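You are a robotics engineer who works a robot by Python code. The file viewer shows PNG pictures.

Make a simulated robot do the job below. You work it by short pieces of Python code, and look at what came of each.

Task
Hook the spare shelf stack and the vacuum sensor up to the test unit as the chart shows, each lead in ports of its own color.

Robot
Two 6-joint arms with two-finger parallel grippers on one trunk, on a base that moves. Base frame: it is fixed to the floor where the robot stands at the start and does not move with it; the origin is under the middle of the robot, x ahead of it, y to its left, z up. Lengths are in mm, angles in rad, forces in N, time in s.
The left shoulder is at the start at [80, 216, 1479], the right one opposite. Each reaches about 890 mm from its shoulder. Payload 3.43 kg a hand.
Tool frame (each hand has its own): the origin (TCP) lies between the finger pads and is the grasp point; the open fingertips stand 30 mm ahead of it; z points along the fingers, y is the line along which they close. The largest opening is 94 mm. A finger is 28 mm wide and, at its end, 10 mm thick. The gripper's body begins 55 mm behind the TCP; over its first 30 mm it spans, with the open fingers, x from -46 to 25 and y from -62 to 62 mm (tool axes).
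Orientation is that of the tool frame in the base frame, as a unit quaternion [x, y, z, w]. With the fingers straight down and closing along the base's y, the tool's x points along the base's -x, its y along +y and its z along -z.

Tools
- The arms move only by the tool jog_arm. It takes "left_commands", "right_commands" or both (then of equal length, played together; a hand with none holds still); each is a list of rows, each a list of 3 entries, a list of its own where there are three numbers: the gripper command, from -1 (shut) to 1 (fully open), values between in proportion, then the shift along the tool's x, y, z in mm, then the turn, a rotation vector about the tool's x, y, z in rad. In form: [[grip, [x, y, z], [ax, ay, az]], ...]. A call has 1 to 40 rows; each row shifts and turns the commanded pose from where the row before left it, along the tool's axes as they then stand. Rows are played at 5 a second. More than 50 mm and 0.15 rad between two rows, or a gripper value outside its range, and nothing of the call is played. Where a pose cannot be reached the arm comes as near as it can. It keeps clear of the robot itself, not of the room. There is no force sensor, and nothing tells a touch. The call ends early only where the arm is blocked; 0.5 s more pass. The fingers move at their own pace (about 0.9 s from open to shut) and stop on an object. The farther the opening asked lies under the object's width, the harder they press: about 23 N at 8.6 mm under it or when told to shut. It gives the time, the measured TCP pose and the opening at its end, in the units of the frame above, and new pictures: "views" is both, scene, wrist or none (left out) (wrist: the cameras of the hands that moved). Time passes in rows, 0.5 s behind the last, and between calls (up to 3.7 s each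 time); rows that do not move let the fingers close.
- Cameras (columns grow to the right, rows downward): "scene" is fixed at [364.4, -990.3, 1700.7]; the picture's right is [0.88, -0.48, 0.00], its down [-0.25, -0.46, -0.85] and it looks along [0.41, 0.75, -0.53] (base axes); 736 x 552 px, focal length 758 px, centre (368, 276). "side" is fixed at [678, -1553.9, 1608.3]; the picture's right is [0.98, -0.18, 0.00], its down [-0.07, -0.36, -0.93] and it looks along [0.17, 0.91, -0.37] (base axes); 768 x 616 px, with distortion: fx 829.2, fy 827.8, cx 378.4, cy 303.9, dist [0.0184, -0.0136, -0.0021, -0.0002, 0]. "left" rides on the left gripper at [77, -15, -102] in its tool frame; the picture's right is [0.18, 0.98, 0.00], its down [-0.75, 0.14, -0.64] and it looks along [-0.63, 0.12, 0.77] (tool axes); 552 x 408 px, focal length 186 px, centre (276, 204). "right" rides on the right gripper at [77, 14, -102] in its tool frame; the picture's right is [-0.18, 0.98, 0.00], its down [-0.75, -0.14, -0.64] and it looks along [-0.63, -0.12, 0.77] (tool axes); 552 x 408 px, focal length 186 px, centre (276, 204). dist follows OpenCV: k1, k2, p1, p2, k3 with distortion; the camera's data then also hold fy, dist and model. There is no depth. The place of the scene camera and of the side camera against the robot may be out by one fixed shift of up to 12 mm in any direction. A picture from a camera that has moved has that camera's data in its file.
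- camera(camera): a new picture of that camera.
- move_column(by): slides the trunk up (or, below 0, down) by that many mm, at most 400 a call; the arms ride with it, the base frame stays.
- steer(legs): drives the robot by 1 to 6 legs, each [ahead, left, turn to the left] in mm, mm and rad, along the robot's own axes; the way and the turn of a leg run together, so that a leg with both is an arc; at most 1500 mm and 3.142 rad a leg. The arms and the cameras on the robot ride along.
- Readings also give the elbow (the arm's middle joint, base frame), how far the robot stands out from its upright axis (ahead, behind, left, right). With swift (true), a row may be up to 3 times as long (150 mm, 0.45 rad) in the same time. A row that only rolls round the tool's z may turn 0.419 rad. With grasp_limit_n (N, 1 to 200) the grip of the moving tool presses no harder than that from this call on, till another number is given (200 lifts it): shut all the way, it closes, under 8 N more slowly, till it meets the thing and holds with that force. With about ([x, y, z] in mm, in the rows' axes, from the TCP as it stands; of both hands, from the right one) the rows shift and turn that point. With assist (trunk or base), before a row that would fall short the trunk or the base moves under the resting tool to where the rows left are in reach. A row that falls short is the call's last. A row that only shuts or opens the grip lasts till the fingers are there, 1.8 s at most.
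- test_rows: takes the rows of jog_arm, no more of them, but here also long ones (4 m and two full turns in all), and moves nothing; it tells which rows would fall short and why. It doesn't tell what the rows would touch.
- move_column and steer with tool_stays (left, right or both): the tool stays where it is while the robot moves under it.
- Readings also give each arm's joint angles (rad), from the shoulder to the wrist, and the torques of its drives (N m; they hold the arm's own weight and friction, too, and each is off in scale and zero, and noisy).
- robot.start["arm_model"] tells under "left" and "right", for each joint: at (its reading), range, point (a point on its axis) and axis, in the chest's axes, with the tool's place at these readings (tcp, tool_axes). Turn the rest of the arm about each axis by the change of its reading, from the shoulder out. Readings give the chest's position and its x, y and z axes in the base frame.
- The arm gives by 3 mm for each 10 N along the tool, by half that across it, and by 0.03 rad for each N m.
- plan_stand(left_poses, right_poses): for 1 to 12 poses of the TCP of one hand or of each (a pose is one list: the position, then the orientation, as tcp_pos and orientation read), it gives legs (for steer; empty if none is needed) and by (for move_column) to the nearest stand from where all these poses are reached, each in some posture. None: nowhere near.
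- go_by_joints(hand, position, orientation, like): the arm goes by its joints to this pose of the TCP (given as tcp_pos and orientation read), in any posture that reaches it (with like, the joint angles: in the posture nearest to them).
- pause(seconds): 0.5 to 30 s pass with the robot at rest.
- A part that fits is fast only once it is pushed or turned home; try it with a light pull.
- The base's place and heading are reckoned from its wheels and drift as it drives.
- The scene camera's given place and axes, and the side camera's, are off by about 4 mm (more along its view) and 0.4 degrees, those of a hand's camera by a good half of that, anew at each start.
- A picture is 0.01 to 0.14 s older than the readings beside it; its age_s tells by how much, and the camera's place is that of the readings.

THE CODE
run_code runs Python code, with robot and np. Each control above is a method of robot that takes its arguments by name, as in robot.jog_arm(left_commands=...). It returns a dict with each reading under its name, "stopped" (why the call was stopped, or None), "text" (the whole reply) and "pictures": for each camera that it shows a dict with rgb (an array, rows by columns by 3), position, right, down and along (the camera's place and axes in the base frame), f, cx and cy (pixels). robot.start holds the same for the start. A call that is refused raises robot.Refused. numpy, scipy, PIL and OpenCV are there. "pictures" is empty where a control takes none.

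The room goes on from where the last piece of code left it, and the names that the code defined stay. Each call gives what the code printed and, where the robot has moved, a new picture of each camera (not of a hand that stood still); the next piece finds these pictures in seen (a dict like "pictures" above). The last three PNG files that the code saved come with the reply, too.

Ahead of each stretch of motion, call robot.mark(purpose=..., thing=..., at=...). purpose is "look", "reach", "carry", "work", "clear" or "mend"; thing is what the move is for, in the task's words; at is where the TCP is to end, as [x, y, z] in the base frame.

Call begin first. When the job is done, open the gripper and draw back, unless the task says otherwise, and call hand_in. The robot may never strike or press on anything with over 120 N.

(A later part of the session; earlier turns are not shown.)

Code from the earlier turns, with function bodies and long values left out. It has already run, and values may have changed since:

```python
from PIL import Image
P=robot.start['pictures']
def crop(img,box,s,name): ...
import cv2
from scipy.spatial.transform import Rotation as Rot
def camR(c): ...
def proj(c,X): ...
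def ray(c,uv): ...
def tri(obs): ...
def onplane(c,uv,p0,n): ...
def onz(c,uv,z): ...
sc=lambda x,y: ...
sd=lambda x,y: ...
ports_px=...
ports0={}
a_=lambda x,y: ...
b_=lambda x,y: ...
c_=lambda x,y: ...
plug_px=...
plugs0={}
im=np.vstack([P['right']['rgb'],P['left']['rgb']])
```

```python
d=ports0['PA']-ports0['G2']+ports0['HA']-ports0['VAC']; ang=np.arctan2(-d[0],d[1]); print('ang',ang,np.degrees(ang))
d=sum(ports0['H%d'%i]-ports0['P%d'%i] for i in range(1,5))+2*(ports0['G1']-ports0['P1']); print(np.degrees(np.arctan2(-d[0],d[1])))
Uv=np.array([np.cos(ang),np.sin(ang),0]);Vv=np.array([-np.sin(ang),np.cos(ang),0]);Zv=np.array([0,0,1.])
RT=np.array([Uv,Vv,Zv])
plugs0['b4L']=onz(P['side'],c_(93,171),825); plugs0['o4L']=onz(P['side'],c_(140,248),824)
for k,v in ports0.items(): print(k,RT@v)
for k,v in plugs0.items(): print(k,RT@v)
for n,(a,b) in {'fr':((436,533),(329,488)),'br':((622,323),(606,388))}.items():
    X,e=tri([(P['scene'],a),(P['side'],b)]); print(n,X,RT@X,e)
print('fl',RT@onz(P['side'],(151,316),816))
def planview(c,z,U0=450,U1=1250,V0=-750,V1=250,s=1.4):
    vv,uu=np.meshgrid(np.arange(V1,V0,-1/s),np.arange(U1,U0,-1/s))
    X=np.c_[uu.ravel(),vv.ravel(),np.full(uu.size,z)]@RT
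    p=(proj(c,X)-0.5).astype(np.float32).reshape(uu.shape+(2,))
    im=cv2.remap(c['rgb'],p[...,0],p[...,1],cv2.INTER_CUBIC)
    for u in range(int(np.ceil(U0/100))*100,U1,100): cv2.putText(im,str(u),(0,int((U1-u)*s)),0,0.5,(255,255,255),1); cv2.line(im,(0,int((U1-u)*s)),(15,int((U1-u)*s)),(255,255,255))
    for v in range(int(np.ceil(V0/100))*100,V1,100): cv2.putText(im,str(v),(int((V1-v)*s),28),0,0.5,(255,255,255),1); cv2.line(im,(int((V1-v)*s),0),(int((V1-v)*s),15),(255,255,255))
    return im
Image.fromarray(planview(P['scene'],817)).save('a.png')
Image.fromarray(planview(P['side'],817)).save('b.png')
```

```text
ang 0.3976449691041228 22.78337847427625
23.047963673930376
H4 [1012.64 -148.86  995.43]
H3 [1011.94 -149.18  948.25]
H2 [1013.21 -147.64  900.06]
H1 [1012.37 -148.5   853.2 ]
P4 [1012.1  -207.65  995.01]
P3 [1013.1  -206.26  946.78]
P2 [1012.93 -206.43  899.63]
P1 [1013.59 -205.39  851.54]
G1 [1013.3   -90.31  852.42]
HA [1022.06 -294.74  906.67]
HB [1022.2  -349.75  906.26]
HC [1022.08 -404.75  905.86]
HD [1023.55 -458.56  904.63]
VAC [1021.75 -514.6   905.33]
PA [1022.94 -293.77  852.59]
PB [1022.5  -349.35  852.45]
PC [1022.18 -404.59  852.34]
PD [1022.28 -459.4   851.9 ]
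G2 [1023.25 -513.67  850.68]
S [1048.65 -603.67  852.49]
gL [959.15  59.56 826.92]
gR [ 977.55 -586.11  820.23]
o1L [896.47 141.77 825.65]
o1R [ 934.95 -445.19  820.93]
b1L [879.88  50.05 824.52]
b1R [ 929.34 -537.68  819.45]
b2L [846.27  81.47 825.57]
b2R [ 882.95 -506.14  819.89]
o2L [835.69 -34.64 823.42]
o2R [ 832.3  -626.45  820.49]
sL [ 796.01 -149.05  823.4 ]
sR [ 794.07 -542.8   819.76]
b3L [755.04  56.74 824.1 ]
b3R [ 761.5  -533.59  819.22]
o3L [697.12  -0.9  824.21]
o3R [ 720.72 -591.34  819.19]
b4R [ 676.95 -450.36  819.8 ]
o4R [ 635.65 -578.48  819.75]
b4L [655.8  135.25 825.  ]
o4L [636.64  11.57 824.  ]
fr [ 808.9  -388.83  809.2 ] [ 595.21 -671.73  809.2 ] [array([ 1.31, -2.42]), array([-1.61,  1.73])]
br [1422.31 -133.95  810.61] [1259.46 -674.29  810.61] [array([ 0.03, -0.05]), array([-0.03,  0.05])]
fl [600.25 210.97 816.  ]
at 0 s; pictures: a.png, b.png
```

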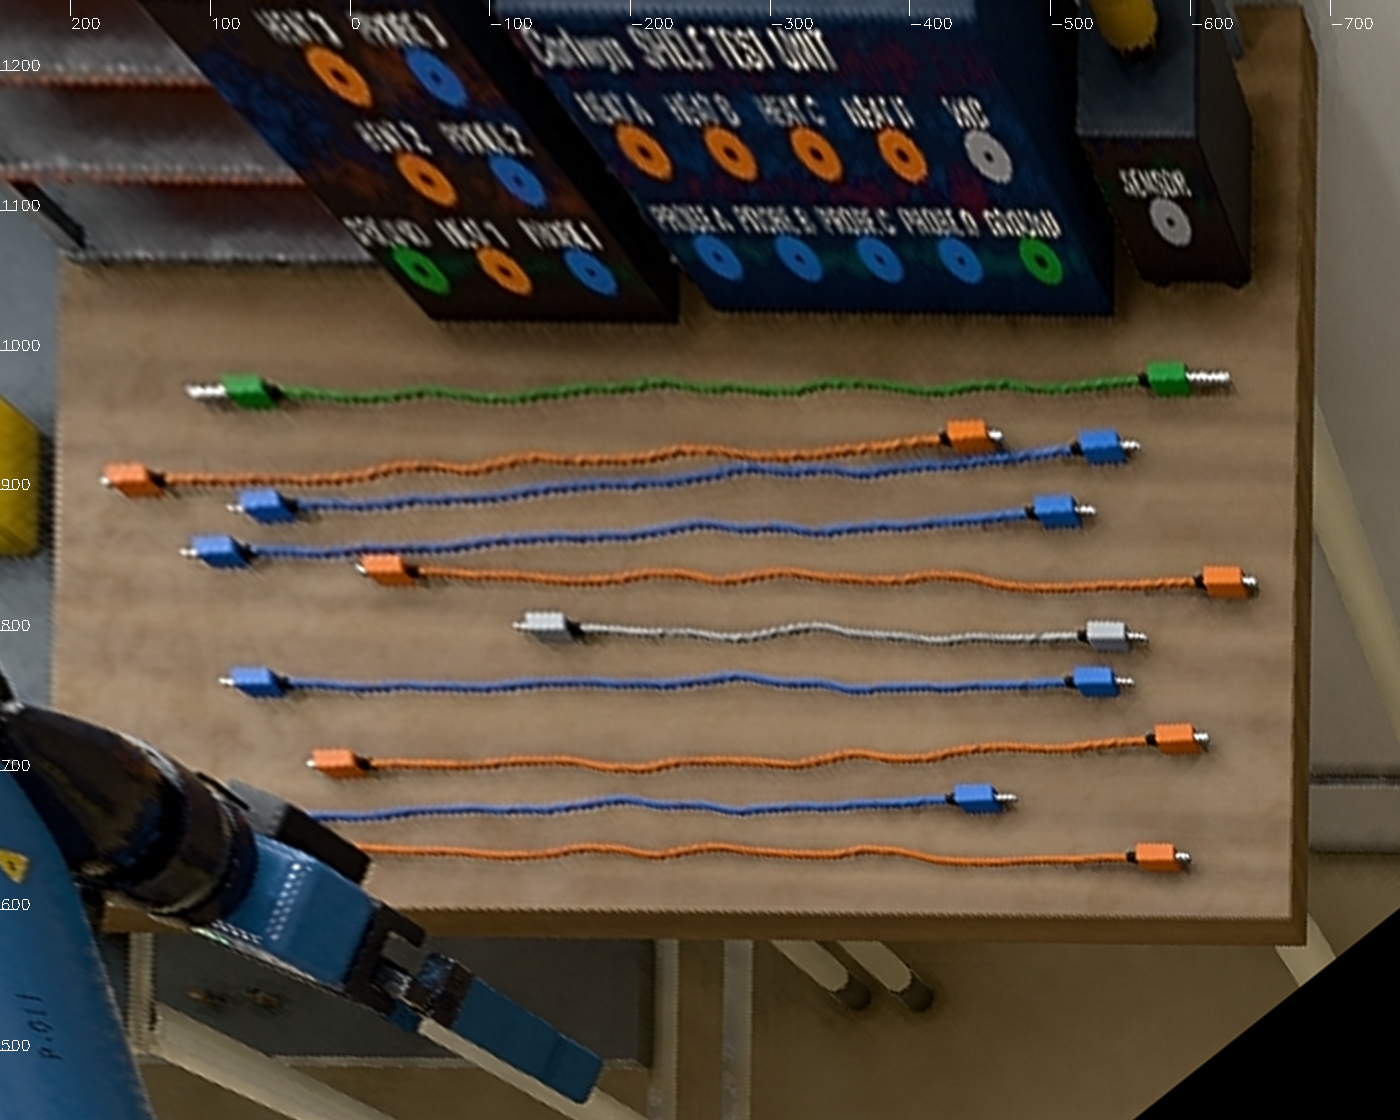

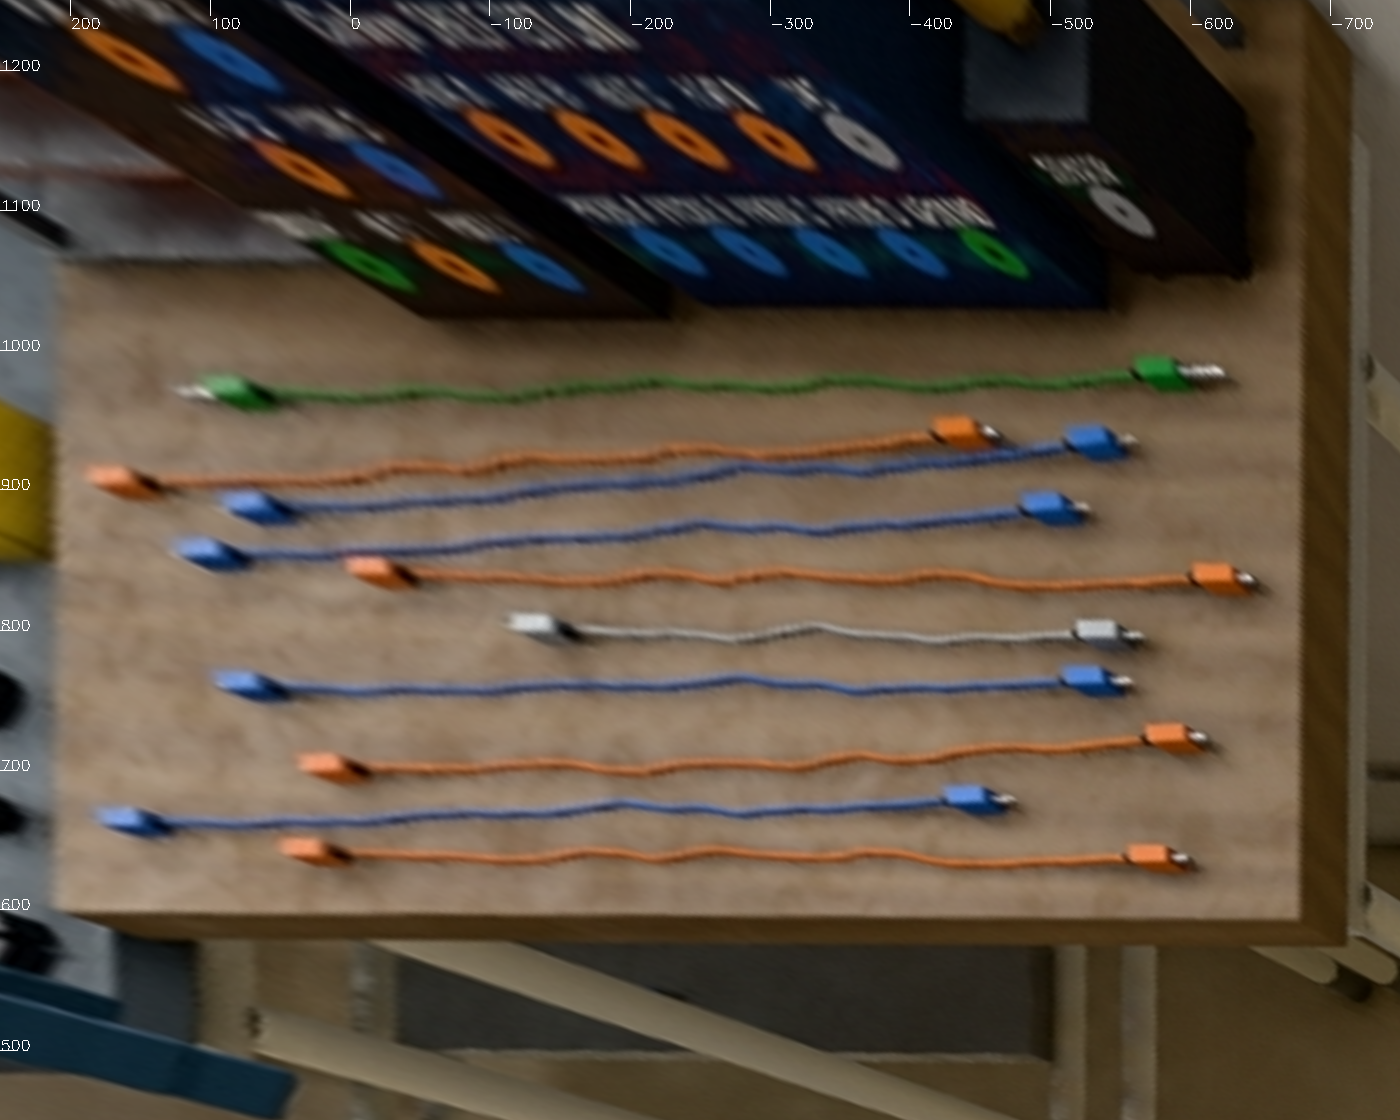

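```python
crop(P['side']['rgb'],(0,440,260,616),4,'a.png')
crop(P['right']['rgb'],(0,0,200,300),4,'b.png')
print(tri([(P['side'],(66,600)),(P['right'],(69,115))]))
for z in [0,100,200,300,400]:
    print(z,onz(P['side'],(60,585),z),onz(P['right'],(72,135),z))
for n,uv in {'leg fl':(203,570),'leg nb':(162,566)}.items(): print(n,RT@onz(P['side'],uv,0))
print('fr leg',RT@onz(P['right'],(257,150),0), 'fl', RT@onz(P['right'],(396,62),0))
print(robot.start['text'])
```

```text
(array([ 412.51, -508.53,  748.13]), [array([ 5.78, -0.8 ]), array([-4.79, -4.21])])
0 [140.13 466.82   0.  ] [  564.18 -1384.69     0.  ]
100 [173.58 341.18 100.  ] [  549.31 -1270.88   100.  ]
200 [207.02 215.53 200.  ] [  534.44 -1157.07   200.  ]
300 [240.46  89.89 300.  ] [  519.57 -1043.26   300.  ]
400 [273.91 -35.75 400.  ] [ 504.69 -929.45  400.  ]
leg fl [670.96 213.62   0.  ]
leg nb [578.01 296.02   0.  ]
fr leg [ 669.25 -626.22    0.  ] fl [682.2 197.8   0. ]
time_s: 0.0
left_tcp_pos: [429.7, 257.0, 1012.3]
left_orientation: [0.001, 1.0, 0.0, 0.0]
left_width: 94.0
left_joint angles: [0.119, 0.033, 0.0, 1.972, 0.0, -2.005, -0.12]
left_joint torques: [-1.43, 8.29, -0.62, 5.99, 0.03, -0.03, 0.08]
left_elbow: [128.7, 221.3, 1116.8]
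right_tcp_pos: [475.2, -121.7, 1017.5]
right_orientation: [0.0, 1.0, 0.0, 0.0]
right_width: 93.9
right_joint angles: [-0.232, 0.175, 0.0, 1.812, 0.0, -1.986, 0.232]
right_joint torques: [0.38, 12.49, 0.1, 6.53, 0.05, -0.03, 0.08]
right_elbow: [175.9, -191.7, 1129.9]
trunk travel left (down, up): [-811.0, 29.0]
robot x, y, heading: [-1.0, -0.4, 0.001]
stands out: [522.0, 332.0, 320.0, 304.0]
chest position: [0.1, -0.8, 1478.7]
chest axes: [[1.0, 0.0, -0.0002], [0.0, 1.0, 0.0], [0.0002, 0.0, 1.0]]
at 0 s; pictures: a.png, b.png
```

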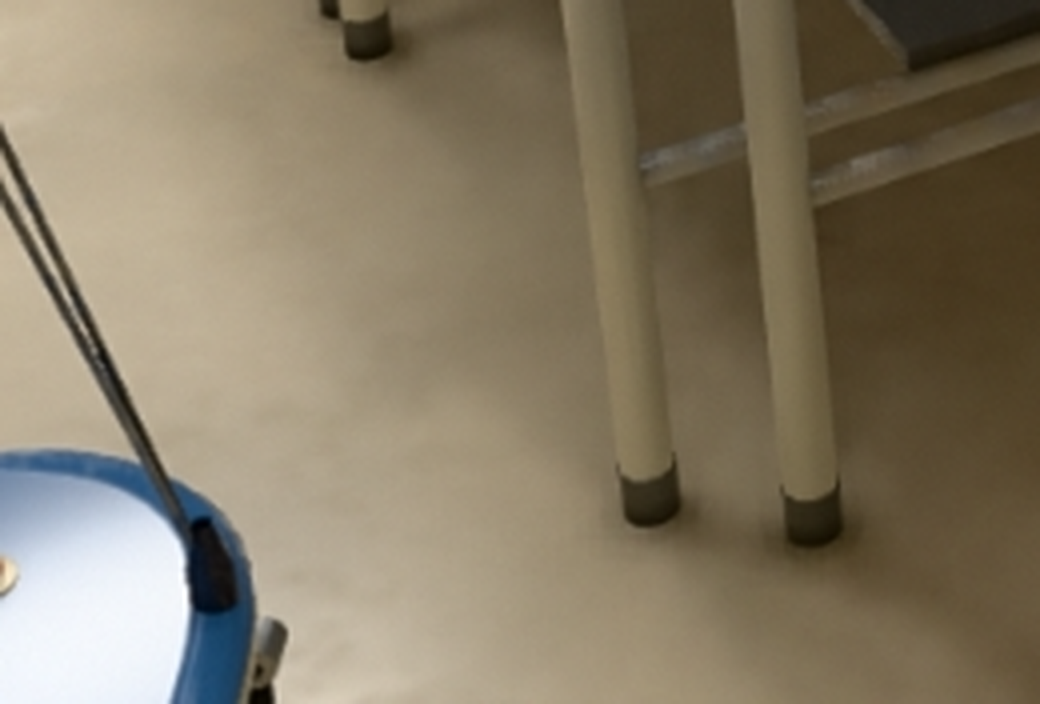

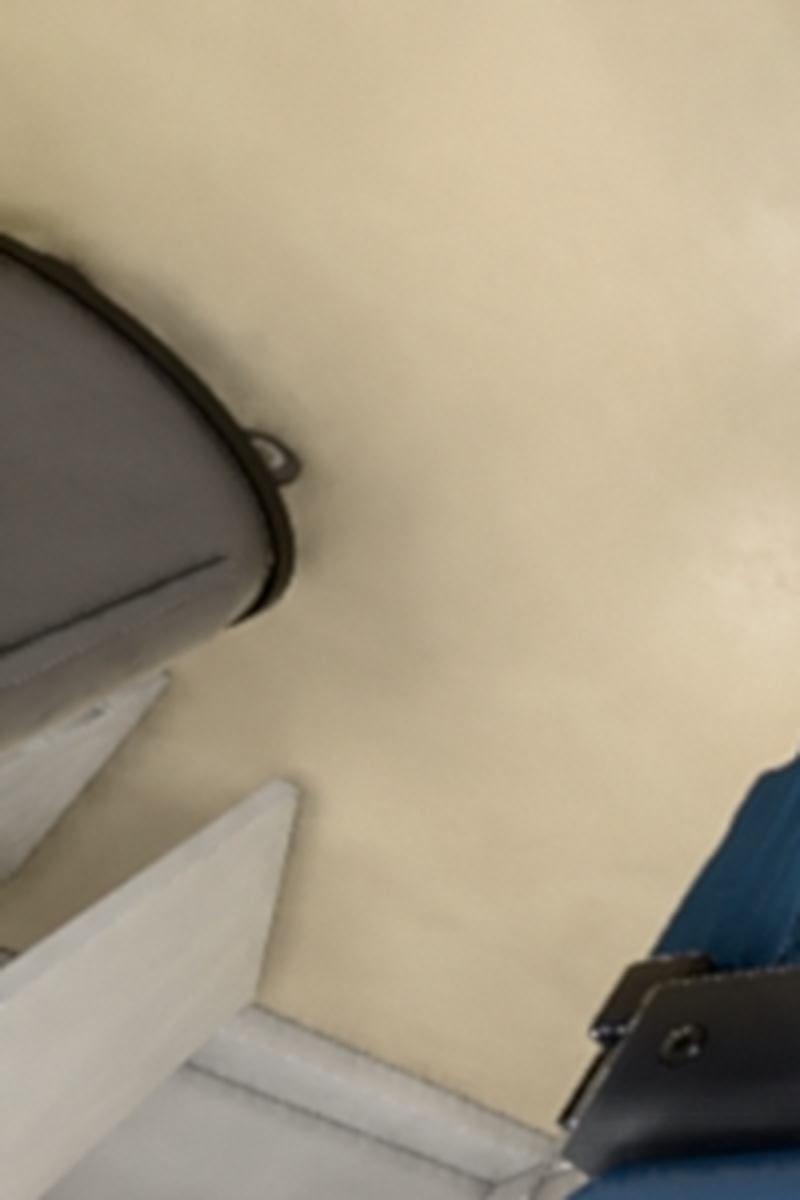

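```python
AM=robot.start['arm_model']
JI=[0,1,3,4,5,6]
def fk(h,q,full=False):
    m=AM[h]; R=np.eye(3); t=np.zeros(3); pts=[];axs=[]
    for k,i in enumerate(JI):
        a=np.array(m['axis'][i]);a=a/np.linalg.norm(a);p=np.array(m['point'][i])
        pts.append(R@p+t);axs.append(R@a)
        Ri=Rot.from_rotvec(a*(q[k]-m['at'][i])).as_matrix()
        t=t+R@(p-Ri@p);R=R@Ri
    T=np.array(m['tool_axes']).T; u,s,vt=np.linalg.svd(T);T=u@vt
    pos=R@np.array(m['tcp'])+t
    if full: return pos,R@T,np.array(pts),np.array(axs)
    return pos,R@T
LO=np.array([AM['left']['range'][i][0] for i in JI]);HI=np.array([AM['left']['range'][i][1] for i in JI])
def ik(h,p,R,q0,it=40):
    q=np.array(q0,float)
    for _ in range(it):
        pos,Rq,pts,axs=fk(h,q,True)
        e=np.r_[(p-pos)/200,Rot.from_matrix(R@Rq.T).as_rotvec()]
        if np.linalg.norm(e)<1e-4: break
        J=np.vstack([np.cross(axs,pos-pts).T/200,axs.T])
        dq=J.T@np.linalg.solve(J@J.T+1e-4*np.eye(6),e); q+=dq*min(1,0.4/np.abs(dq).max())
    return q,np.linalg.norm(e)
def toolR(psi,th,rho=0.):
    # bench frame; psi heading of pin from +U to the left, th tilt from straight down, camera on top
    z=np.array([np.sin(th),0,-np.cos(th)]);x=np.array([np.cos(th),0,np.sin(th)]);y=np.cross(z,x)
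    return Rot.from_euler('z',psi).as_matrix()@Rot.from_euler('x',rho).as_matrix()@np.c_[x,y,z]
PT={k:RT@v for k,v in ports0.items()};PL={k:RT@v for k,v in plugs0.items()}
q0={h:np.array([AM[h]['at'][i] for i in JI]) for h in AM}
th=np.radians(55)
def pose_at(c,psi,th,rho=0.):
    R=toolR(psi,th,rho); tip=np.array(c,float)+np.array([0,0,5.]); return tip-30*R[:,2],R
def chain(h,poses,stand,qs,n=12):
    out=[];q=qs
    for (p0,R0),(p1,R1) in zip(poses[:-1],poses[1:]):
        rv=Rot.from_matrix(R1@R0.T).as_rotvec()
        for s in np.linspace(0,1,n+1)[1:]:
            q,e=ik(h,p0+(p1-p0)*s-stand,Rot.from_rotvec(rv*s).as_matrix()@R0,q)
        out.append((q.copy(),e))
    return out
for stand in [np.array([350,-290,1300.]),np.array([350,-290,1400.])]:
  print('stand',stand)
  for h,sg,pairs in [('left',1,[('gL','G1'),('b1L','P1'),('b4L','P4'),('o4L','H4'),('o1L','H1'),('sL','VAC')]),('right',-1,[('gR','G2'),('b1R','PB'),('b2R','PD'),('b4R','PA'),('o4R','HB'),('o2R','HD'),('sR','S')])]:
    p,R=fk(h,q0[h])
    for a,b in pairs:
        o=chain(h,[(p+stand,R),pose_at(PL[a],sg*np.pi/2,th),pose_at(PT[b]-[12,0,0],0,th)],stand,q0[h])
        print(h,a,o[0][0],round(o[0][1],3),b,o[1][0],round(o[1][1],3))
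```

```text
stand [ 350. -290. 1300.]
left gL [-0.11  0.53  1.03 -0.96 -1.66 -1.5 ] 0.0 G1 [-0.04  0.07  1.77 -0.04 -0.89 -3.09] 0.0
left b1L [-0.15  0.28  1.41 -0.97 -1.76 -1.59] 0.0 P1 [-0.33  0.13  1.7  -0.34 -0.93 -2.74] 0.0
left b4L [ 0.08 -0.36  2.1  -0.96 -1.61 -1.75] 0.0 P4 [-0.34  0.27  1.99 -0.28 -1.34 -2.88] 0.0
left o4L [-0.48 -0.34  2.08 -0.97 -2.06 -1.44] 0.0 H4 [-0.19  0.24  2.04 -0.16 -1.33 -2.99] 0.0
left o1L [ 0.05  0.32  1.37 -0.96 -1.59 -1.69] 0.0 H1 [-0.19  0.09  1.75 -0.2  -0.9  -2.9 ] 0.0
left sL [-0.63  0.27  1.42 -0.91 -2.15 -1.28] 0.0 VAC [-0.85  0.72  0.94 -0.78 -1.06 -2.12] 0.0
right gR [-0.2   0.65  0.81 -0.94 -1.67 -1.36] 0.0 G2 [ 0.02  0.1   1.74  0.02 -0.88 -3.17] 0.0
right b1R [-0.31  0.51  1.05 -0.93 -1.82 -1.38] 0.0 PB [-0.38  0.18  1.64 -0.39 -0.93 -2.67] 0.0
right b2R [-0.4   0.39  1.23 -0.94 -1.93 -1.38] 0.0 PD [-0.12  0.1   1.73 -0.13 -0.88 -2.99] 0.0
right b4R [-0.79 -0.02  1.77 -0.9  -2.31 -1.23] 0.0 PA [-0.5   0.25  1.55 -0.5  -0.96 -2.54] 0.0
right o4R [-0.53 -0.33  2.06 -0.96 -2.09 -1.39] 0.0 HB [-0.38  0.21  1.77 -0.35 -1.08 -2.74] 0.0
right o2R [-0.18  0.15  1.58 -0.98 -1.8  -1.6 ] 0.0 HD [-0.12  0.14  1.86 -0.11 -1.04 -3.01] 0.0
right sR [-0.4   0.11  1.62 -0.97 -1.99 -1.47] 0.0 S [ 0.23  0.2   1.61  0.25 -0.88 -3.44] 0.0
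stand [ 350. -290. 1400.]
left gL [-0.11  0.83  0.13 -1.   -1.31 -1.  ] 0.044 G1 [-0.04  1.22 -1.02 -3.09 -0.76 -0.01] 0.0
left b1L [-0.15  0.33  1.02 -0.94 -1.56 -1.3 ] 0.0 P1 [-0.33  0.14  1.38 -0.47 -0.63 -2.56] 0.0
left b4L [ 0.08 -0.33  1.76 -0.97 -1.43 -1.5 ] 0.0 P4 [-0.34  0.16  1.81 -0.32 -1.05 -2.78] 0.0
left o4L [-0.48 -0.31  1.75 -0.87 -1.87 -1.17] 0.0 H4 [-0.19  0.12  1.86 -0.19 -1.03 -2.93] 0.0
left o1L [ 0.05  0.38  0.95 -0.98 -1.39 -1.4 ] 0.0 H1 [-0.19  0.09  1.44 -0.28 -0.6  -2.79] 0.0
left sL [-0.63  0.33  1.02 -0.78 -1.92 -1.  ] 0.0 VAC [-0.85  0.82  0.44 -1.01 -0.8  -1.73] 0.008
right gR [-0.2   0.81  0.2  -0.93 -1.39 -1.01] 0.186 G2 [ 0.02  1.21 -0.98 -3.17 -0.73  0.01] 0.0
right b1R [-0.31  0.78  0.19 -0.9  -1.45 -0.91] 0.016 PB [-0.38  1.2  -0.88 -2.62 -0.66 -0.2 ] 0.0
right b2R [-0.4   0.49  0.74 -0.86 -1.69 -1.07] 0.0 PD [-0.12  0.11  1.42 -0.18 -0.57 -2.92] 0.0
right b4R [-0.79  0.01  1.43 -0.73 -2.09 -0.94] 0.0 PA [-0.5   0.26  1.21 -0.66 -0.69 -2.3 ] 0.0
right o4R [-0.53 -0.3   1.72 -0.85 -1.9  -1.13] 0.0 HB [-0.38  0.17  1.5  -0.44 -0.8  -2.6 ] 0.0
right o2R [-0.18  0.18  1.22 -0.94 -1.62 -1.33] 0.0 HD [-0.12  0.1   1.59 -0.15 -0.74 -2.96] 0.0
right sR [-0.4   0.14  1.27 -0.88 -1.8  -1.2 ] 0.0 S [ 0.23  0.21  1.28  0.35 -0.58 -3.58] 0.0
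at 0 s; pictures: none, as the robot has not moved
```

```python
def margin(q): return np.minimum(q-LO,HI-q)
def ik_an(h,p,R):
    # closed-form style guess, then polish (elbow down, wrist bent down)
    sg=1 if h=='left' else -1
    w=p-205*R[:,2]-np.array([79.7,215.6*sg,0.2]); yaw=np.arctan2(w[1],w[0])
    q=np.array([sg*yaw,0.2,1.5,-0.4,-1.2,-2.2]); return ik(h,p,R,q,60)
stand=np.array([350,-260,1330.])
for thd in [45,50]:
  for rd in [-15,0,15]:
    s=''
    for h,sg,b in [('left',1,'G1'),('left',1,'H1'),('left',1,'H4'),('right',-1,'G2'),('right',-1,'PD'),('right',-1,'HD')]:
        p,R=pose_at(PT[b]-[12,0,0],0,np.radians(thd),sg*np.radians(rd))
        q,e=ik_an(h,p-stand,R); s+=' %s %.2f/%.2f'%(b,q[4],q[5])
    print(thd,rd,'wrist dV left',(-205*toolR(0,np.radians(thd),np.radians(rd))[:,2])[1].round(),s)
for thd in [45,50]:
  for stand in [np.array([350,-260,1330.]),np.array([350,-260,1380.]),np.array([300,-260,1330.]),np.array([390,-260,1360.])]:
    s=''
    for k in PL:
        h,sg=('left',1) if k[-1]=='L' else ('right',-1)
        p,R=pose_at(PL[k],sg*np.pi/2,np.radians(thd)); q,e=ik_an(h,p-stand,R); s+=' %s %.2f/%.2f%s'%(k,q[2],q[4],'!' if e>1e-3 else '')
    print(thd,stand,s)
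```

```text
45 -15 wrist dV left 38.0  G1 -1.02/-3.06 H1 -1.00/-2.90 H4 -1.42/-2.86 G2 -1.06/-3.28 PD -1.03/-3.14 HD -1.18/-3.09
45 0 wrist dV left -0.0  G1 -1.05/-3.02 H1 -1.07/-2.86 H4 -1.48/-2.94 G2 -1.04/-3.24 PD -1.04/-3.10 HD -1.20/-3.10
45 15 wrist dV left -38.0  G1 -1.08/-2.98 H1 -1.12/-2.84 H4 -1.50/-3.03 G2 -1.01/-3.20 PD -1.05/-3.06 HD -1.20/-3.11
50 -15 wrist dV left 34.0  G1 -0.90/-3.05 H1 -0.88/-2.87 H4 -1.31/-2.84 G2 -0.94/-3.30 PD -0.91/-3.14 HD -1.06/-3.09
50 0 wrist dV left -0.0  G1 -0.93/-3.00 H1 -0.95/-2.83 H4 -1.37/-2.93 G2 -0.91/-3.26 PD -0.92/-3.09 HD -1.08/-3.10
50 15 wrist dV left -34.0  G1 -0.96/-2.96 H1 -1.01/-2.81 H4 -1.39/-3.02 G2 -0.89/-3.20 PD -0.93/-3.04 HD -1.08/-3.10
45 [ 350. -260. 1330.]  gL 1.03/-1.65 gR 0.88/-1.59 o1L 1.37/-1.62 o1R 0.95/-1.79 b1L 1.42/-1.77 b1R 1.14/-1.73 b2L 1.57/-1.76 b2R 1.33/-1.84 o2L 1.50/-1.93 o2R 1.61/-1.71 sL 1.41/-2.10 sR 1.69/-1.88 b3L 1.84/-1.86 b3R 1.78/-1.93 o3L 1.94/-2.02 o3R 1.93/-1.83 b4R 1.88/-2.17 o4R 2.11/-1.89 b4L 2.10/-1.65 o4L 2.08/-2.04
45 [ 350. -260. 1380.]  gL 0.79/-1.51 gR 0.56/-1.42 o1L 1.19/-1.51 o1R 0.67/-1.63 b1L 1.24/-1.66 b1R 0.92/-1.60 b2L 1.40/-1.65 b2R 1.14/-1.72 o2L 1.33/-1.82 o2R 1.45/-1.60 sL 1.24/-1.97 sR 1.53/-1.77 b3L 1.69/-1.75 b3R 1.62/-1.82 o3L 1.79/-1.91 o3R 1.77/-1.72 b4R 1.73/-2.05 o4R 1.95/-1.77 b4L 1.94/-1.54 o4L 1.93/-1.92
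45 [ 300. -260. 1330.]  gL 0.61/-1.51 gR 0.15/-1.33! o1L 1.12/-1.56 o1R 0.46/-1.60 b1L 1.18/-1.71 b1R 0.81/-1.62 b2L 1.37/-1.71 b2R 1.08/-1.76 o2L 1.30/-1.86 o2R 1.42/-1.68 sL 1.23/-2.01 sR 1.52/-1.84 b3L 1.69/-1.83 b3R 1.62/-1.88 o3L 1.82/-1.98 o3R 1.79/-1.81 b4R 1.77/-2.11 o4R 2.01/-1.87 b4L 1.99/-1.68 o4L 1.98/-2.00
45 [ 390. -260. 1360.]  gL 1.15/-1.65 gR 1.02/-1.59 o1L 1.44/-1.59 o1R 1.06/-1.80 b1L 1.48/-1.75 b1R 1.23/-1.72 b2L 1.61/-1.72 b2R 1.39/-1.82 o2L 1.54/-1.91 o2R 1.65/-1.67 sL 1.44/-2.09 sR 1.72/-1.85 b3L 1.86/-1.81 b3R 1.79/-1.89 o3L 1.94/-1.99 o3R 1.93/-1.77 b4R 1.87/-2.15 o4R 2.08/-1.83 b4L 2.08/-1.55 o4L 2.06/-2.01
50 [ 350. -260. 1330.]  gL 0.96/-1.64 gR 0.79/-1.57 o1L 1.32/-1.60 o1R 0.84/-1.78 b1L 1.36/-1.76 b1R 1.06/-1.72 b2L 1.51/-1.75 b2R 1.26/-1.84 o2L 1.43/-1.93 o2R 1.56/-1.70 sL 1.33/-2.11 sR 1.63/-1.88 b3L 1.79/-1.85 b3R 1.72/-1.93 o3L 1.88/-2.03 o3R 1.88/-1.83 b4R 1.81/-2.19 o4R 2.05/-1.91 b4L 2.06/-1.65 o4L 2.02/-2.07
50 [ 350. -260. 1380.]  gL 0.68/-1.50 gR 0.24/-1.34! o1L 1.13/-1.50 o1R 0.44/-1.59 b1L 1.17/-1.66 b1R 0.82/-1.59 b2L 1.34/-1.64 b2R 1.05/-1.72 o2L 1.25/-1.82 o2R 1.39/-1.60 sL 1.14/-1.98 sR 1.47/-1.78 b3L 1.63/-1.75 b3R 1.55/-1.83 o3L 1.72/-1.93 o3R 1.71/-1.73 b4R 1.65/-2.08 o4R 1.89/-1.81 b4L 1.89/-1.55 o4L 1.86/-1.96
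50 [ 300. -260. 1330.]  gL 0.44/-1.47 gR 0.09/-1.34! o1L 1.07/-1.55 o1R 0.27/-1.58! b1L 1.12/-1.70 b1R 0.69/-1.61 b2L 1.31/-1.70 b2R 0.99/-1.75 o2L 1.22/-1.86 o2R 1.36/-1.66 sL 1.13/-2.02 sR 1.46/-1.83 b3L 1.64/-1.82 b3R 1.56/-1.88 o3L 1.76/-1.98 o3R 1.74/-1.80 b4R 1.70/-2.12 o4R 1.95/-1.88 b4L 1.95/-1.67 o4L 1.92/-2.01
50 [ 390. -260. 1360.]  gL 1.07/-1.64 gR 0.94/-1.58 o1L 1.39/-1.57 o1R 0.95/-1.80 b1L 1.42/-1.74 b1R 1.15/-1.72 b2L 1.56/-1.72 b2R 1.32/-1.83 o2L 1.47/-1.92 o2R 1.60/-1.66 sL 1.36/-2.10 sR 1.66/-1.86 b3L 1.80/-1.82 b3R 1.73/-1.91 o3L 1.88/-2.01 o3R 1.87/-1.79 b4R 1.80/-2.18 o4R 2.02/-1.88 b4L 2.03/-1.57 o4L 1.99/-2.05
at 0 s; pictures: none, as the robot has not moved
```

```python
def ik_c(h,p,R):
    sg=1 if h=='left' else -1
    w=p-205*R[:,2]-np.array([79.7,215.6*sg,0.2]); yaw=np.arctan2(w[1],w[0]); r=np.hypot(w[0],w[1]); D=np.hypot(r,w[2])
    L1,L2=364.3,319.6
    if D>L1+L2-1: return None
    ph=np.arctan2(r,-w[2]); a1=np.arccos((L1*L1+D*D-L2*L2)/(2*L1*D)); a2=np.arccos((L2*L2+D*D-L1*L1)/(2*L2*D))
    up=ph-a1; fo=ph+a2
    j2=up-0.1345+0.0325; j4=(fo-up)-(1.8855-0.1345)+1.9729
    Rf=Rot.from_euler('z',yaw).as_matrix()
    fdir=j2+j4  # forearm axis angle from straight down
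    f=Rf@np.array([np.sin(fdir),0,-np.cos(fdir)]); n=Rf@np.array([0,-1.,0]); z=R[:,2]
    j6=-np.arccos(np.clip(f@z,-1,1)); ax=np.cross(z,f); ax/=np.linalg.norm(ax)
    j5=-sg*np.arctan2(np.cross(n,ax)@f,n@ax)
    j7=-sg*np.arctan2(np.cross(ax,-R[:,1])@z,ax@(-R[:,1]))
    if j7>0: j7-=2*np.pi
    return np.array([sg*yaw,j2,j4,j5,j6,j7])
for h,k,psi in [('left','b1L',1),('right','b1R',-1)]:
    p,R=pose_at(PL[k],psi*np.pi/2,np.radians(50)); print(ik_c(h,p-stand,R),ik_an(h,p-stand,R))
for h,k in [('left','H1'),('right','HB')]:
    p,R=pose_at(PT[k],0,np.radians(50)); print(ik_c(h,p-stand,R),ik_an(h,p-stand,R))
def score(q):
    if q is None: return -9
    return min(q[4]+2.007,q[5]+3.0,(q[2]-0.55)/2,(-q[4]-0.25)/2,2.5-q[2])
th=np.radians(50)
for st in [(400,-300),(400,-330),(370,-300),(430,-310),(400,-250)]:
    print(st)
    s=''
    for k in list(PL)+list(PT):
        if k in PL: h,sg=('left',1) if k[-1]=='L' else ('right',-1); p,R=pose_at(PL[k],sg*np.pi/2,th)
        else: h='left' if (PT[k][1]>-250 or k=='VAC') else 'right'; p,R=pose_at(PT[k]-[12,0,0],0,th)
        zs=np.arange(1250,1506,10); sc_=np.array([score(ik_c(h,p-np.array([*st,z]),R)) for z in zs]); ok=zs[sc_>0.04]
        s+=' %s:%s'%(k,'%d-%d'%(ok[0],ok[-1]) if len(ok) else 'NO(%.2f)'%sc_.max())
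    print(s)
for uv in [(54.5,572.5),(0,475)]: print(onplane(P['side'],uv,[0,0,0],np.array([0,1.,0])))
```

```text
[-0.21  0.18  1.42 -0.87 -1.75 -1.46] (array([-0.21,  0.18,  1.42, -0.87, -1.74, -1.46]), np.float64(3.168052864891051e-05))
[-0.25  0.35  1.16 -0.85 -1.72 -1.36] (array([-0.25,  0.35,  1.15, -0.85, -1.72, -1.36]), np.float64(4.084110666641353e-08))
[-0.28  0.06  1.66 -0.28 -0.88 -2.78] (array([-0.28,  0.06,  1.66, -0.28, -0.88, -2.78]), np.float64(4.5260550693037454e-08))
[-0.33  0.12  1.76 -0.29 -1.04 -2.78] (array([-0.33,  0.12,  1.75, -0.29, -1.04, -2.78]), np.float64(2.3144002424166283e-08))
(400, -300)
 gL:1250-1440 gR:1250-1410 o1L:1250-1500 o1R:1320-1390 b1L:1250-1500 b1R:1280-1440 b2L:1250-1500 b2R:1330-1470 o2L:1320-1500 o2R:1250-1500 sL:1410-1500 sR:1360-1500 b3L:1250-1500 b3R:1380-1500 o3L:1340-1500 o3R:1340-1500 b4R:1470-1500 o4R:1400-1500 b4L:1250-1500 o4L:1350-1500 H4:1410-1500 H3:1360-1500 H2:1320-1500 H1:1270-1500 P4:1250-1500 P3:1250-1500 P2:1250-1500 P1:1250-1500 G1:NO(-0.10) HA:1250-1500 HB:1250-1500 HC:1250-1500 HD:1370-1500 VAC:1250-1430 PA:1250-1500 PB:1250-1500 PC:1250-1500 PD:1320-1500 G2:NO(-0.13) S:NO(-0.36)
(400, -330)
 gL:1250-1450 gR:1250-1400 o1L:1250-1500 o1R:1320-1380 b1L:1250-1500 b1R:1300-1430 b2L:1250-1500 b2R:1350-1460 o2L:1290-1500 o2R:1290-1500 sL:1400-1500 sR:1380-1500 b3L:1250-1500 b3R:1400-1500 o3L:1290-1500 o3R:1370-1500 b4R:1480-1500 o4R:1440-1500 b4L:1250-1500 o4L:1280-1500 H4:NO(-0.01) H3:NO(0.01) H2:NO(0.04) H1:1450-1500 P4:1300-1500 P3:1250-1500 P2:1250-1500 P1:1250-1500 G1:NO(-0.21) HA:1250-1500 HB:1250-1500 HC:1250-1500 HD:1250-1500 VAC:1250-1460 PA:1250-1500 PB:1250-1500 PC:1250-1500 PD:1250-1500 G2:1470-1500 S:NO(-0.29)
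(370, -300)
 gL:1250-1410 gR:1250-1370 o1L:1250-1470 o1R:1290-1360 b1L:1250-1490 b1R:1250-1410 b2L:1250-1500 b2R:1310-1450 o2L:1300-1500 o2R:1250-1500 sL:1400-1490 sR:1340-1500 b3L:1250-1500 b3R:1360-1500 o3L:1330-1500 o3R:1320-1500 b4R:1460-1500 o4R:1380-1500 b4L:1250-1500 o4L:1330-1500 H4:1430-1500 H3:1390-1500 H2:1350-1500 H1:1290-1500 P4:1250-1500 P3:1250-1500 P2:1250-1500 P1:1250-1500 G1:NO(-0.10) HA:1250-1500 HB:1250-1500 HC:1250-1500 HD:1390-1500 VAC:1250-1400 PA:1250-1500 PB:1250-1500 PC:1250-1500 PD:1340-1500 G2:NO(-0.13) S:NO(-0.35)
(430, -310)
 gL:1250-1470 gR:1250-1440 o1L:1250-1500 o1R:1340-1420 b1L:1250-1500 b1R:1310-1460 b2L:1250-1500 b2R:1360-1490 o2L:1320-1500 o2R:1280-1500 sL:1430-1500 sR:1380-1500 b3L:1250-1500 b3R:1400-1500 o3L:1340-1500 o3R:1360-1500 b4R:1490-1500 o4R:1430-1500 b4L:1250-1500 o4L:1350-1500 H4:1440-1500 H3:1390-1500 H2:1350-1500 H1:1300-1500 P4:1250-1500 P3:1250-1500 P2:1250-1500 P1:1250-1500 G1:NO(-0.15) HA:1250-1500 HB:1250-1500 HC:1250-1500 HD:1290-1500 VAC:1250-1470 PA:1250-1500 PB:1250-1500 PC:1250-1500 PD:1250-1500 G2:NO(-0.05) S:NO(-0.35)
(400, -250)
 gL:1250-1440 gR:1250-1420 o1L:1250-1500 o1R:1300-1420 b1L:1260-1500 b1R:1250-1450 b2L:1250-1500 b2R:1300-1490 o2L:1360-1500 o2R:1250-1500 sL:1420-1490 sR:1310-1500 b3L:1310-1500 b3R:1330-1500 o3L:1400-1500 o3R:1260-1500 b4R:1450-1500 o4R:1310-1500 b4L:1250-1500 o4L:1420-1500 H4:1250-1500 H3:1250-1500 H2:1250-1500 H1:1250-1500 P4:1250-1500 P3:1250-1500 P2:1250-1500 P1:1250-1500 G1:1320-1500 HA:1250-1500 HB:1250-1500 HC:1350-1500 HD:NO(-0.10) VAC:1250-1370 PA:1250-1500 PB:1250-1500 PC:1290-1500 PD:NO(-0.10) G2:NO(-0.27) S:NO(-0.48)
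[257.76   0.   406.19]
[187.83   0.   661.7 ]
at 0 s; pictures: none, as the robot has not moved
```

```python
LOG=[]
last=robot.start
def show(r):
    print('t',r['time_s'],'stopped',r['stopped'],'base',r['robot x, y, heading'],'chest z',r['chest position'][2])
    for h in ['left','right']:
        print(' ',h,RT@np.array(r[h+'_tcp_pos']),'w',r[h+'_width'],'q',np.array(r[h+'_joint angles'])[JI],'tq',np.array(r[h+'_joint torques'])[JI])
def leg_to(U,V,hd=None):
    hd=ang if hd is None else hd
    x,y,a=last['robot x, y, heading']; t=(np.array([U,V,0])@RT)[:2]-[x,y]
    t=Rot.from_euler('z',-a).as_matrix()[:2,:2]@t; w=hd-a
    if abs(w)>1e-4: t=Rot.from_euler('z',-w/2).as_matrix()[:2,:2]@t*(w/2)/np.sin(w/2)
    return [float(t[0]),float(t[1]),float(w)]
leg=leg_to(395,-255); print(leg)
robot.mark(purpose='reach',thing='green ground lead',at=[float(v) for v in np.array([825,2,942])@RT])
last=robot.steer(legs=[leg]); show(last)
last=robot.move_column(by=-75); show(last); print(last['text'])
```

```text
[441.44629508307304, -173.11526249235916, 0.3966449691041228]
t 4.6 stopped None base [460.5, -84.2, 0.41] chest z 1478.4
  left [ 822.02    8.22 1012.5 ] w 94.0 q [ 0.12  0.03  1.97  0.   -2.   -0.12] tq [-1.35  8.1   6.22  0.06  0.03  0.1 ]
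  right [ 871.12 -371.2  1018.1 ] w 93.9 q [-0.23  0.17  1.81  0.   -1.99  0.23] tq [ 0.4  12.22  6.49  0.05  0.05  0.1 ]
t 6.1 stopped None base [460.6, -84.2, 0.41] chest z 1403.9
  left [823.7    7.83 937.9 ] w 94.0 q [ 0.12  0.03  1.97  0.   -2.   -0.12] tq [-1.72  8.03  6.33  0.03  0.04  0.14]
  right [ 871.98 -370.7   943.5 ] w 93.9 q [-0.23  0.18  1.81  0.   -1.99  0.23] tq [ 0.53 12.07  6.07  0.04  0.06  0.08]
time_s: 6.1
left_tcp_pos: [756.4, 326.2, 937.9]
left_orientation: [-0.201, 0.979, 0.0, 0.001]
left_width: 94.0
left_joint angles: [0.119, 0.033, 0.0, 1.974, 0.0, -2.005, -0.12]
left_joint torques: [-1.72, 8.03, -0.53, 6.33, 0.03, 0.04, 0.14]
left_elbow: [491.5, 172.8, 1043.7]
right_tcp_pos: [947.5, -4.1, 943.5]
right_orientation: [-0.203, 0.979, -0.001, 0.0]
right_width: 93.9
right_joint angles: [-0.232, 0.176, 0.0, 1.812, 0.0, -1.988, 0.232]
right_joint torques: [0.53, 12.07, 0.08, 6.07, 0.04, 0.06, 0.08]
right_elbow: [699.9, -186.8, 1053.1]
trunk travel left (down, up): [-736.0, 104.0]
robot x, y, heading: [460.6, -84.2, 0.41]
stands out: [522.0, 390.0, 354.0, 344.0]
chest position: [463.5, -80.7, 1403.9]
chest axes: [[0.9178, 0.3971, -0.0004], [-0.3971, 0.9178, -0.0001], [0.0004, 0.0002, 1.0]]
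at 6 s; pictures: scene, right, left, side
```

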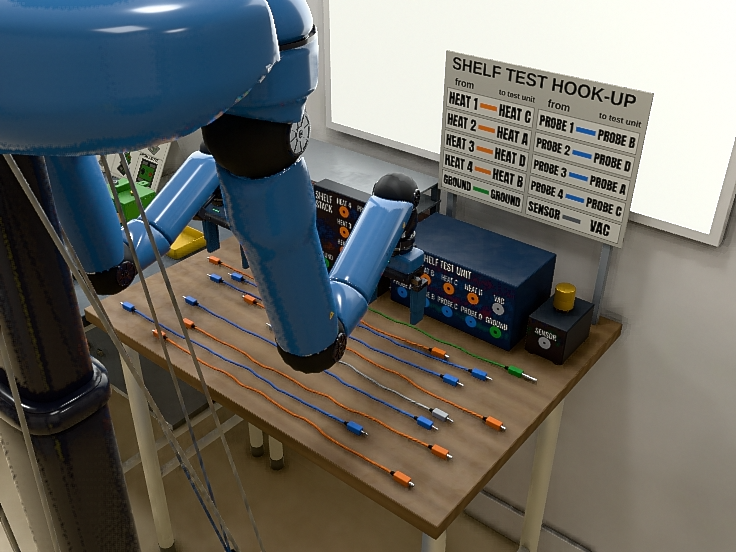

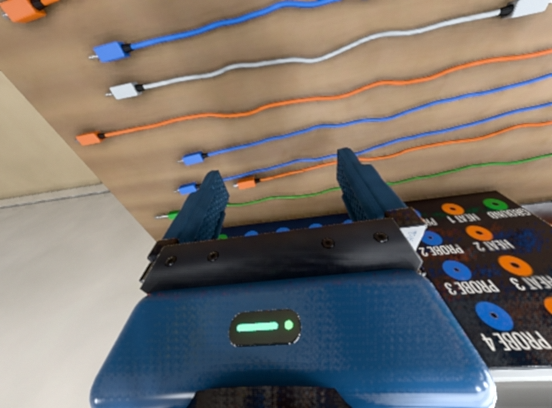

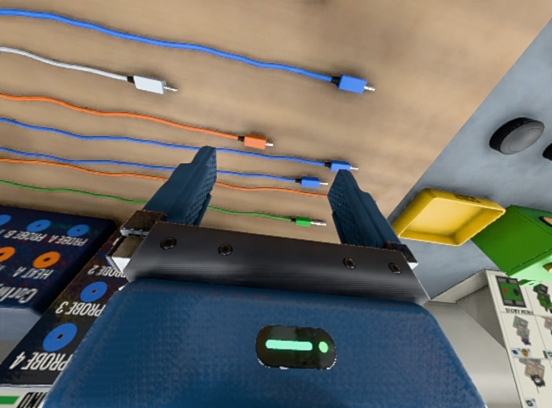

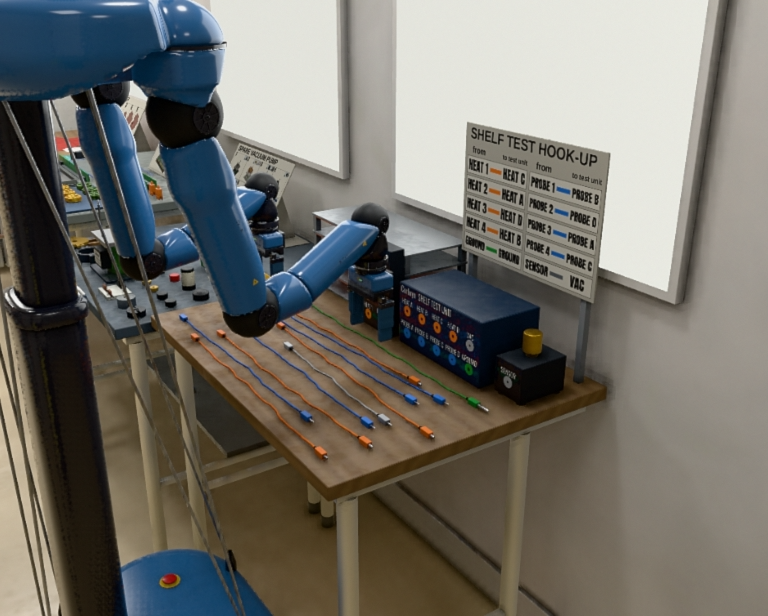

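```python
SHOTS=[]
def keep(tag,r=None,pics=None):
    r=r or last; pics=pics or seen
    for k,c in pics.items(): SHOTS.append(dict(tag=tag,cam=k,c=c,r={a:b for a,b in r.items() if a not in('pictures','text')}))
keep('start',robot.start,P); keep('stand1')
def shot(tag,cam): return [s for s in SHOTS if s['tag']==tag and s['cam']==cam][-1]
def overlay(c,pts,box,s,name=None,lines=()):
    im=Image.fromarray(c['rgb']).crop(box); im=np.array(im.resize((im.width*s,im.height*s),Image.BICUBIC))
    f=lambda p:tuple(int(round(v*16)) for v in (np.array(p)-box[:2])*s-0.5)
    for k,X in pts.items():
        if (np.array(X)-c['position'])@c['along']<10: continue
        p=proj(c,X)[0]; cv2.circle(im,f(p),40,(255,0,255),-1,cv2.LINE_AA,4)
        cv2.putText(im,k,(f(p)[0]//16+5,f(p)[1]//16-5),0,0.45,(255,255,0),1,cv2.LINE_AA)
    for L in lines:
        p=proj(c,L)
        for a,b in zip(p[:-1],p[1:]): cv2.line(im,f(a),f(b),(255,0,255),1,cv2.LINE_AA,4)
    if name: Image.fromarray(im).save(name)
    return im
overlay(seen['left'],{**ports0,**plugs0},(0,0,552,408),3,'a.png');overlay(seen['right'],{**ports0,**plugs0},(0,0,552,408),3,'b.png')
for h in ['left','right']:
    for s in [shot('start',h),shot('stand1',h)]:
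        R=Rot.from_quat(s['r'][h+'_orientation']).as_matrix(); print(h,R.T@(s['c']['position']-s['r'][h+'_tcp_pos']),(camR(s['c'])@R).ravel()*100)
```

```text
left [  76.27  -13.55 -103.1 ] [ 18.51  98.27  -0.03 -75.26  14.15 -64.3  -63.19  11.92  76.58]
left [  77.97  -13.86 -103.05] [ 18.68  98.24  -0.02 -75.31  14.31 -64.22 -63.08  12.01  76.66]
right [  77.6   11.8 -102.6] [-18.37  98.3   -0.02 -75.38 -14.1  -64.18 -63.09 -11.78  76.69]
right [  77.98   13.09 -101.09] [-18.61  98.25  -0.15 -75.3  -14.36 -64.22 -63.12 -11.84  76.65]
at 6 s; pictures: a.png, b.png
```

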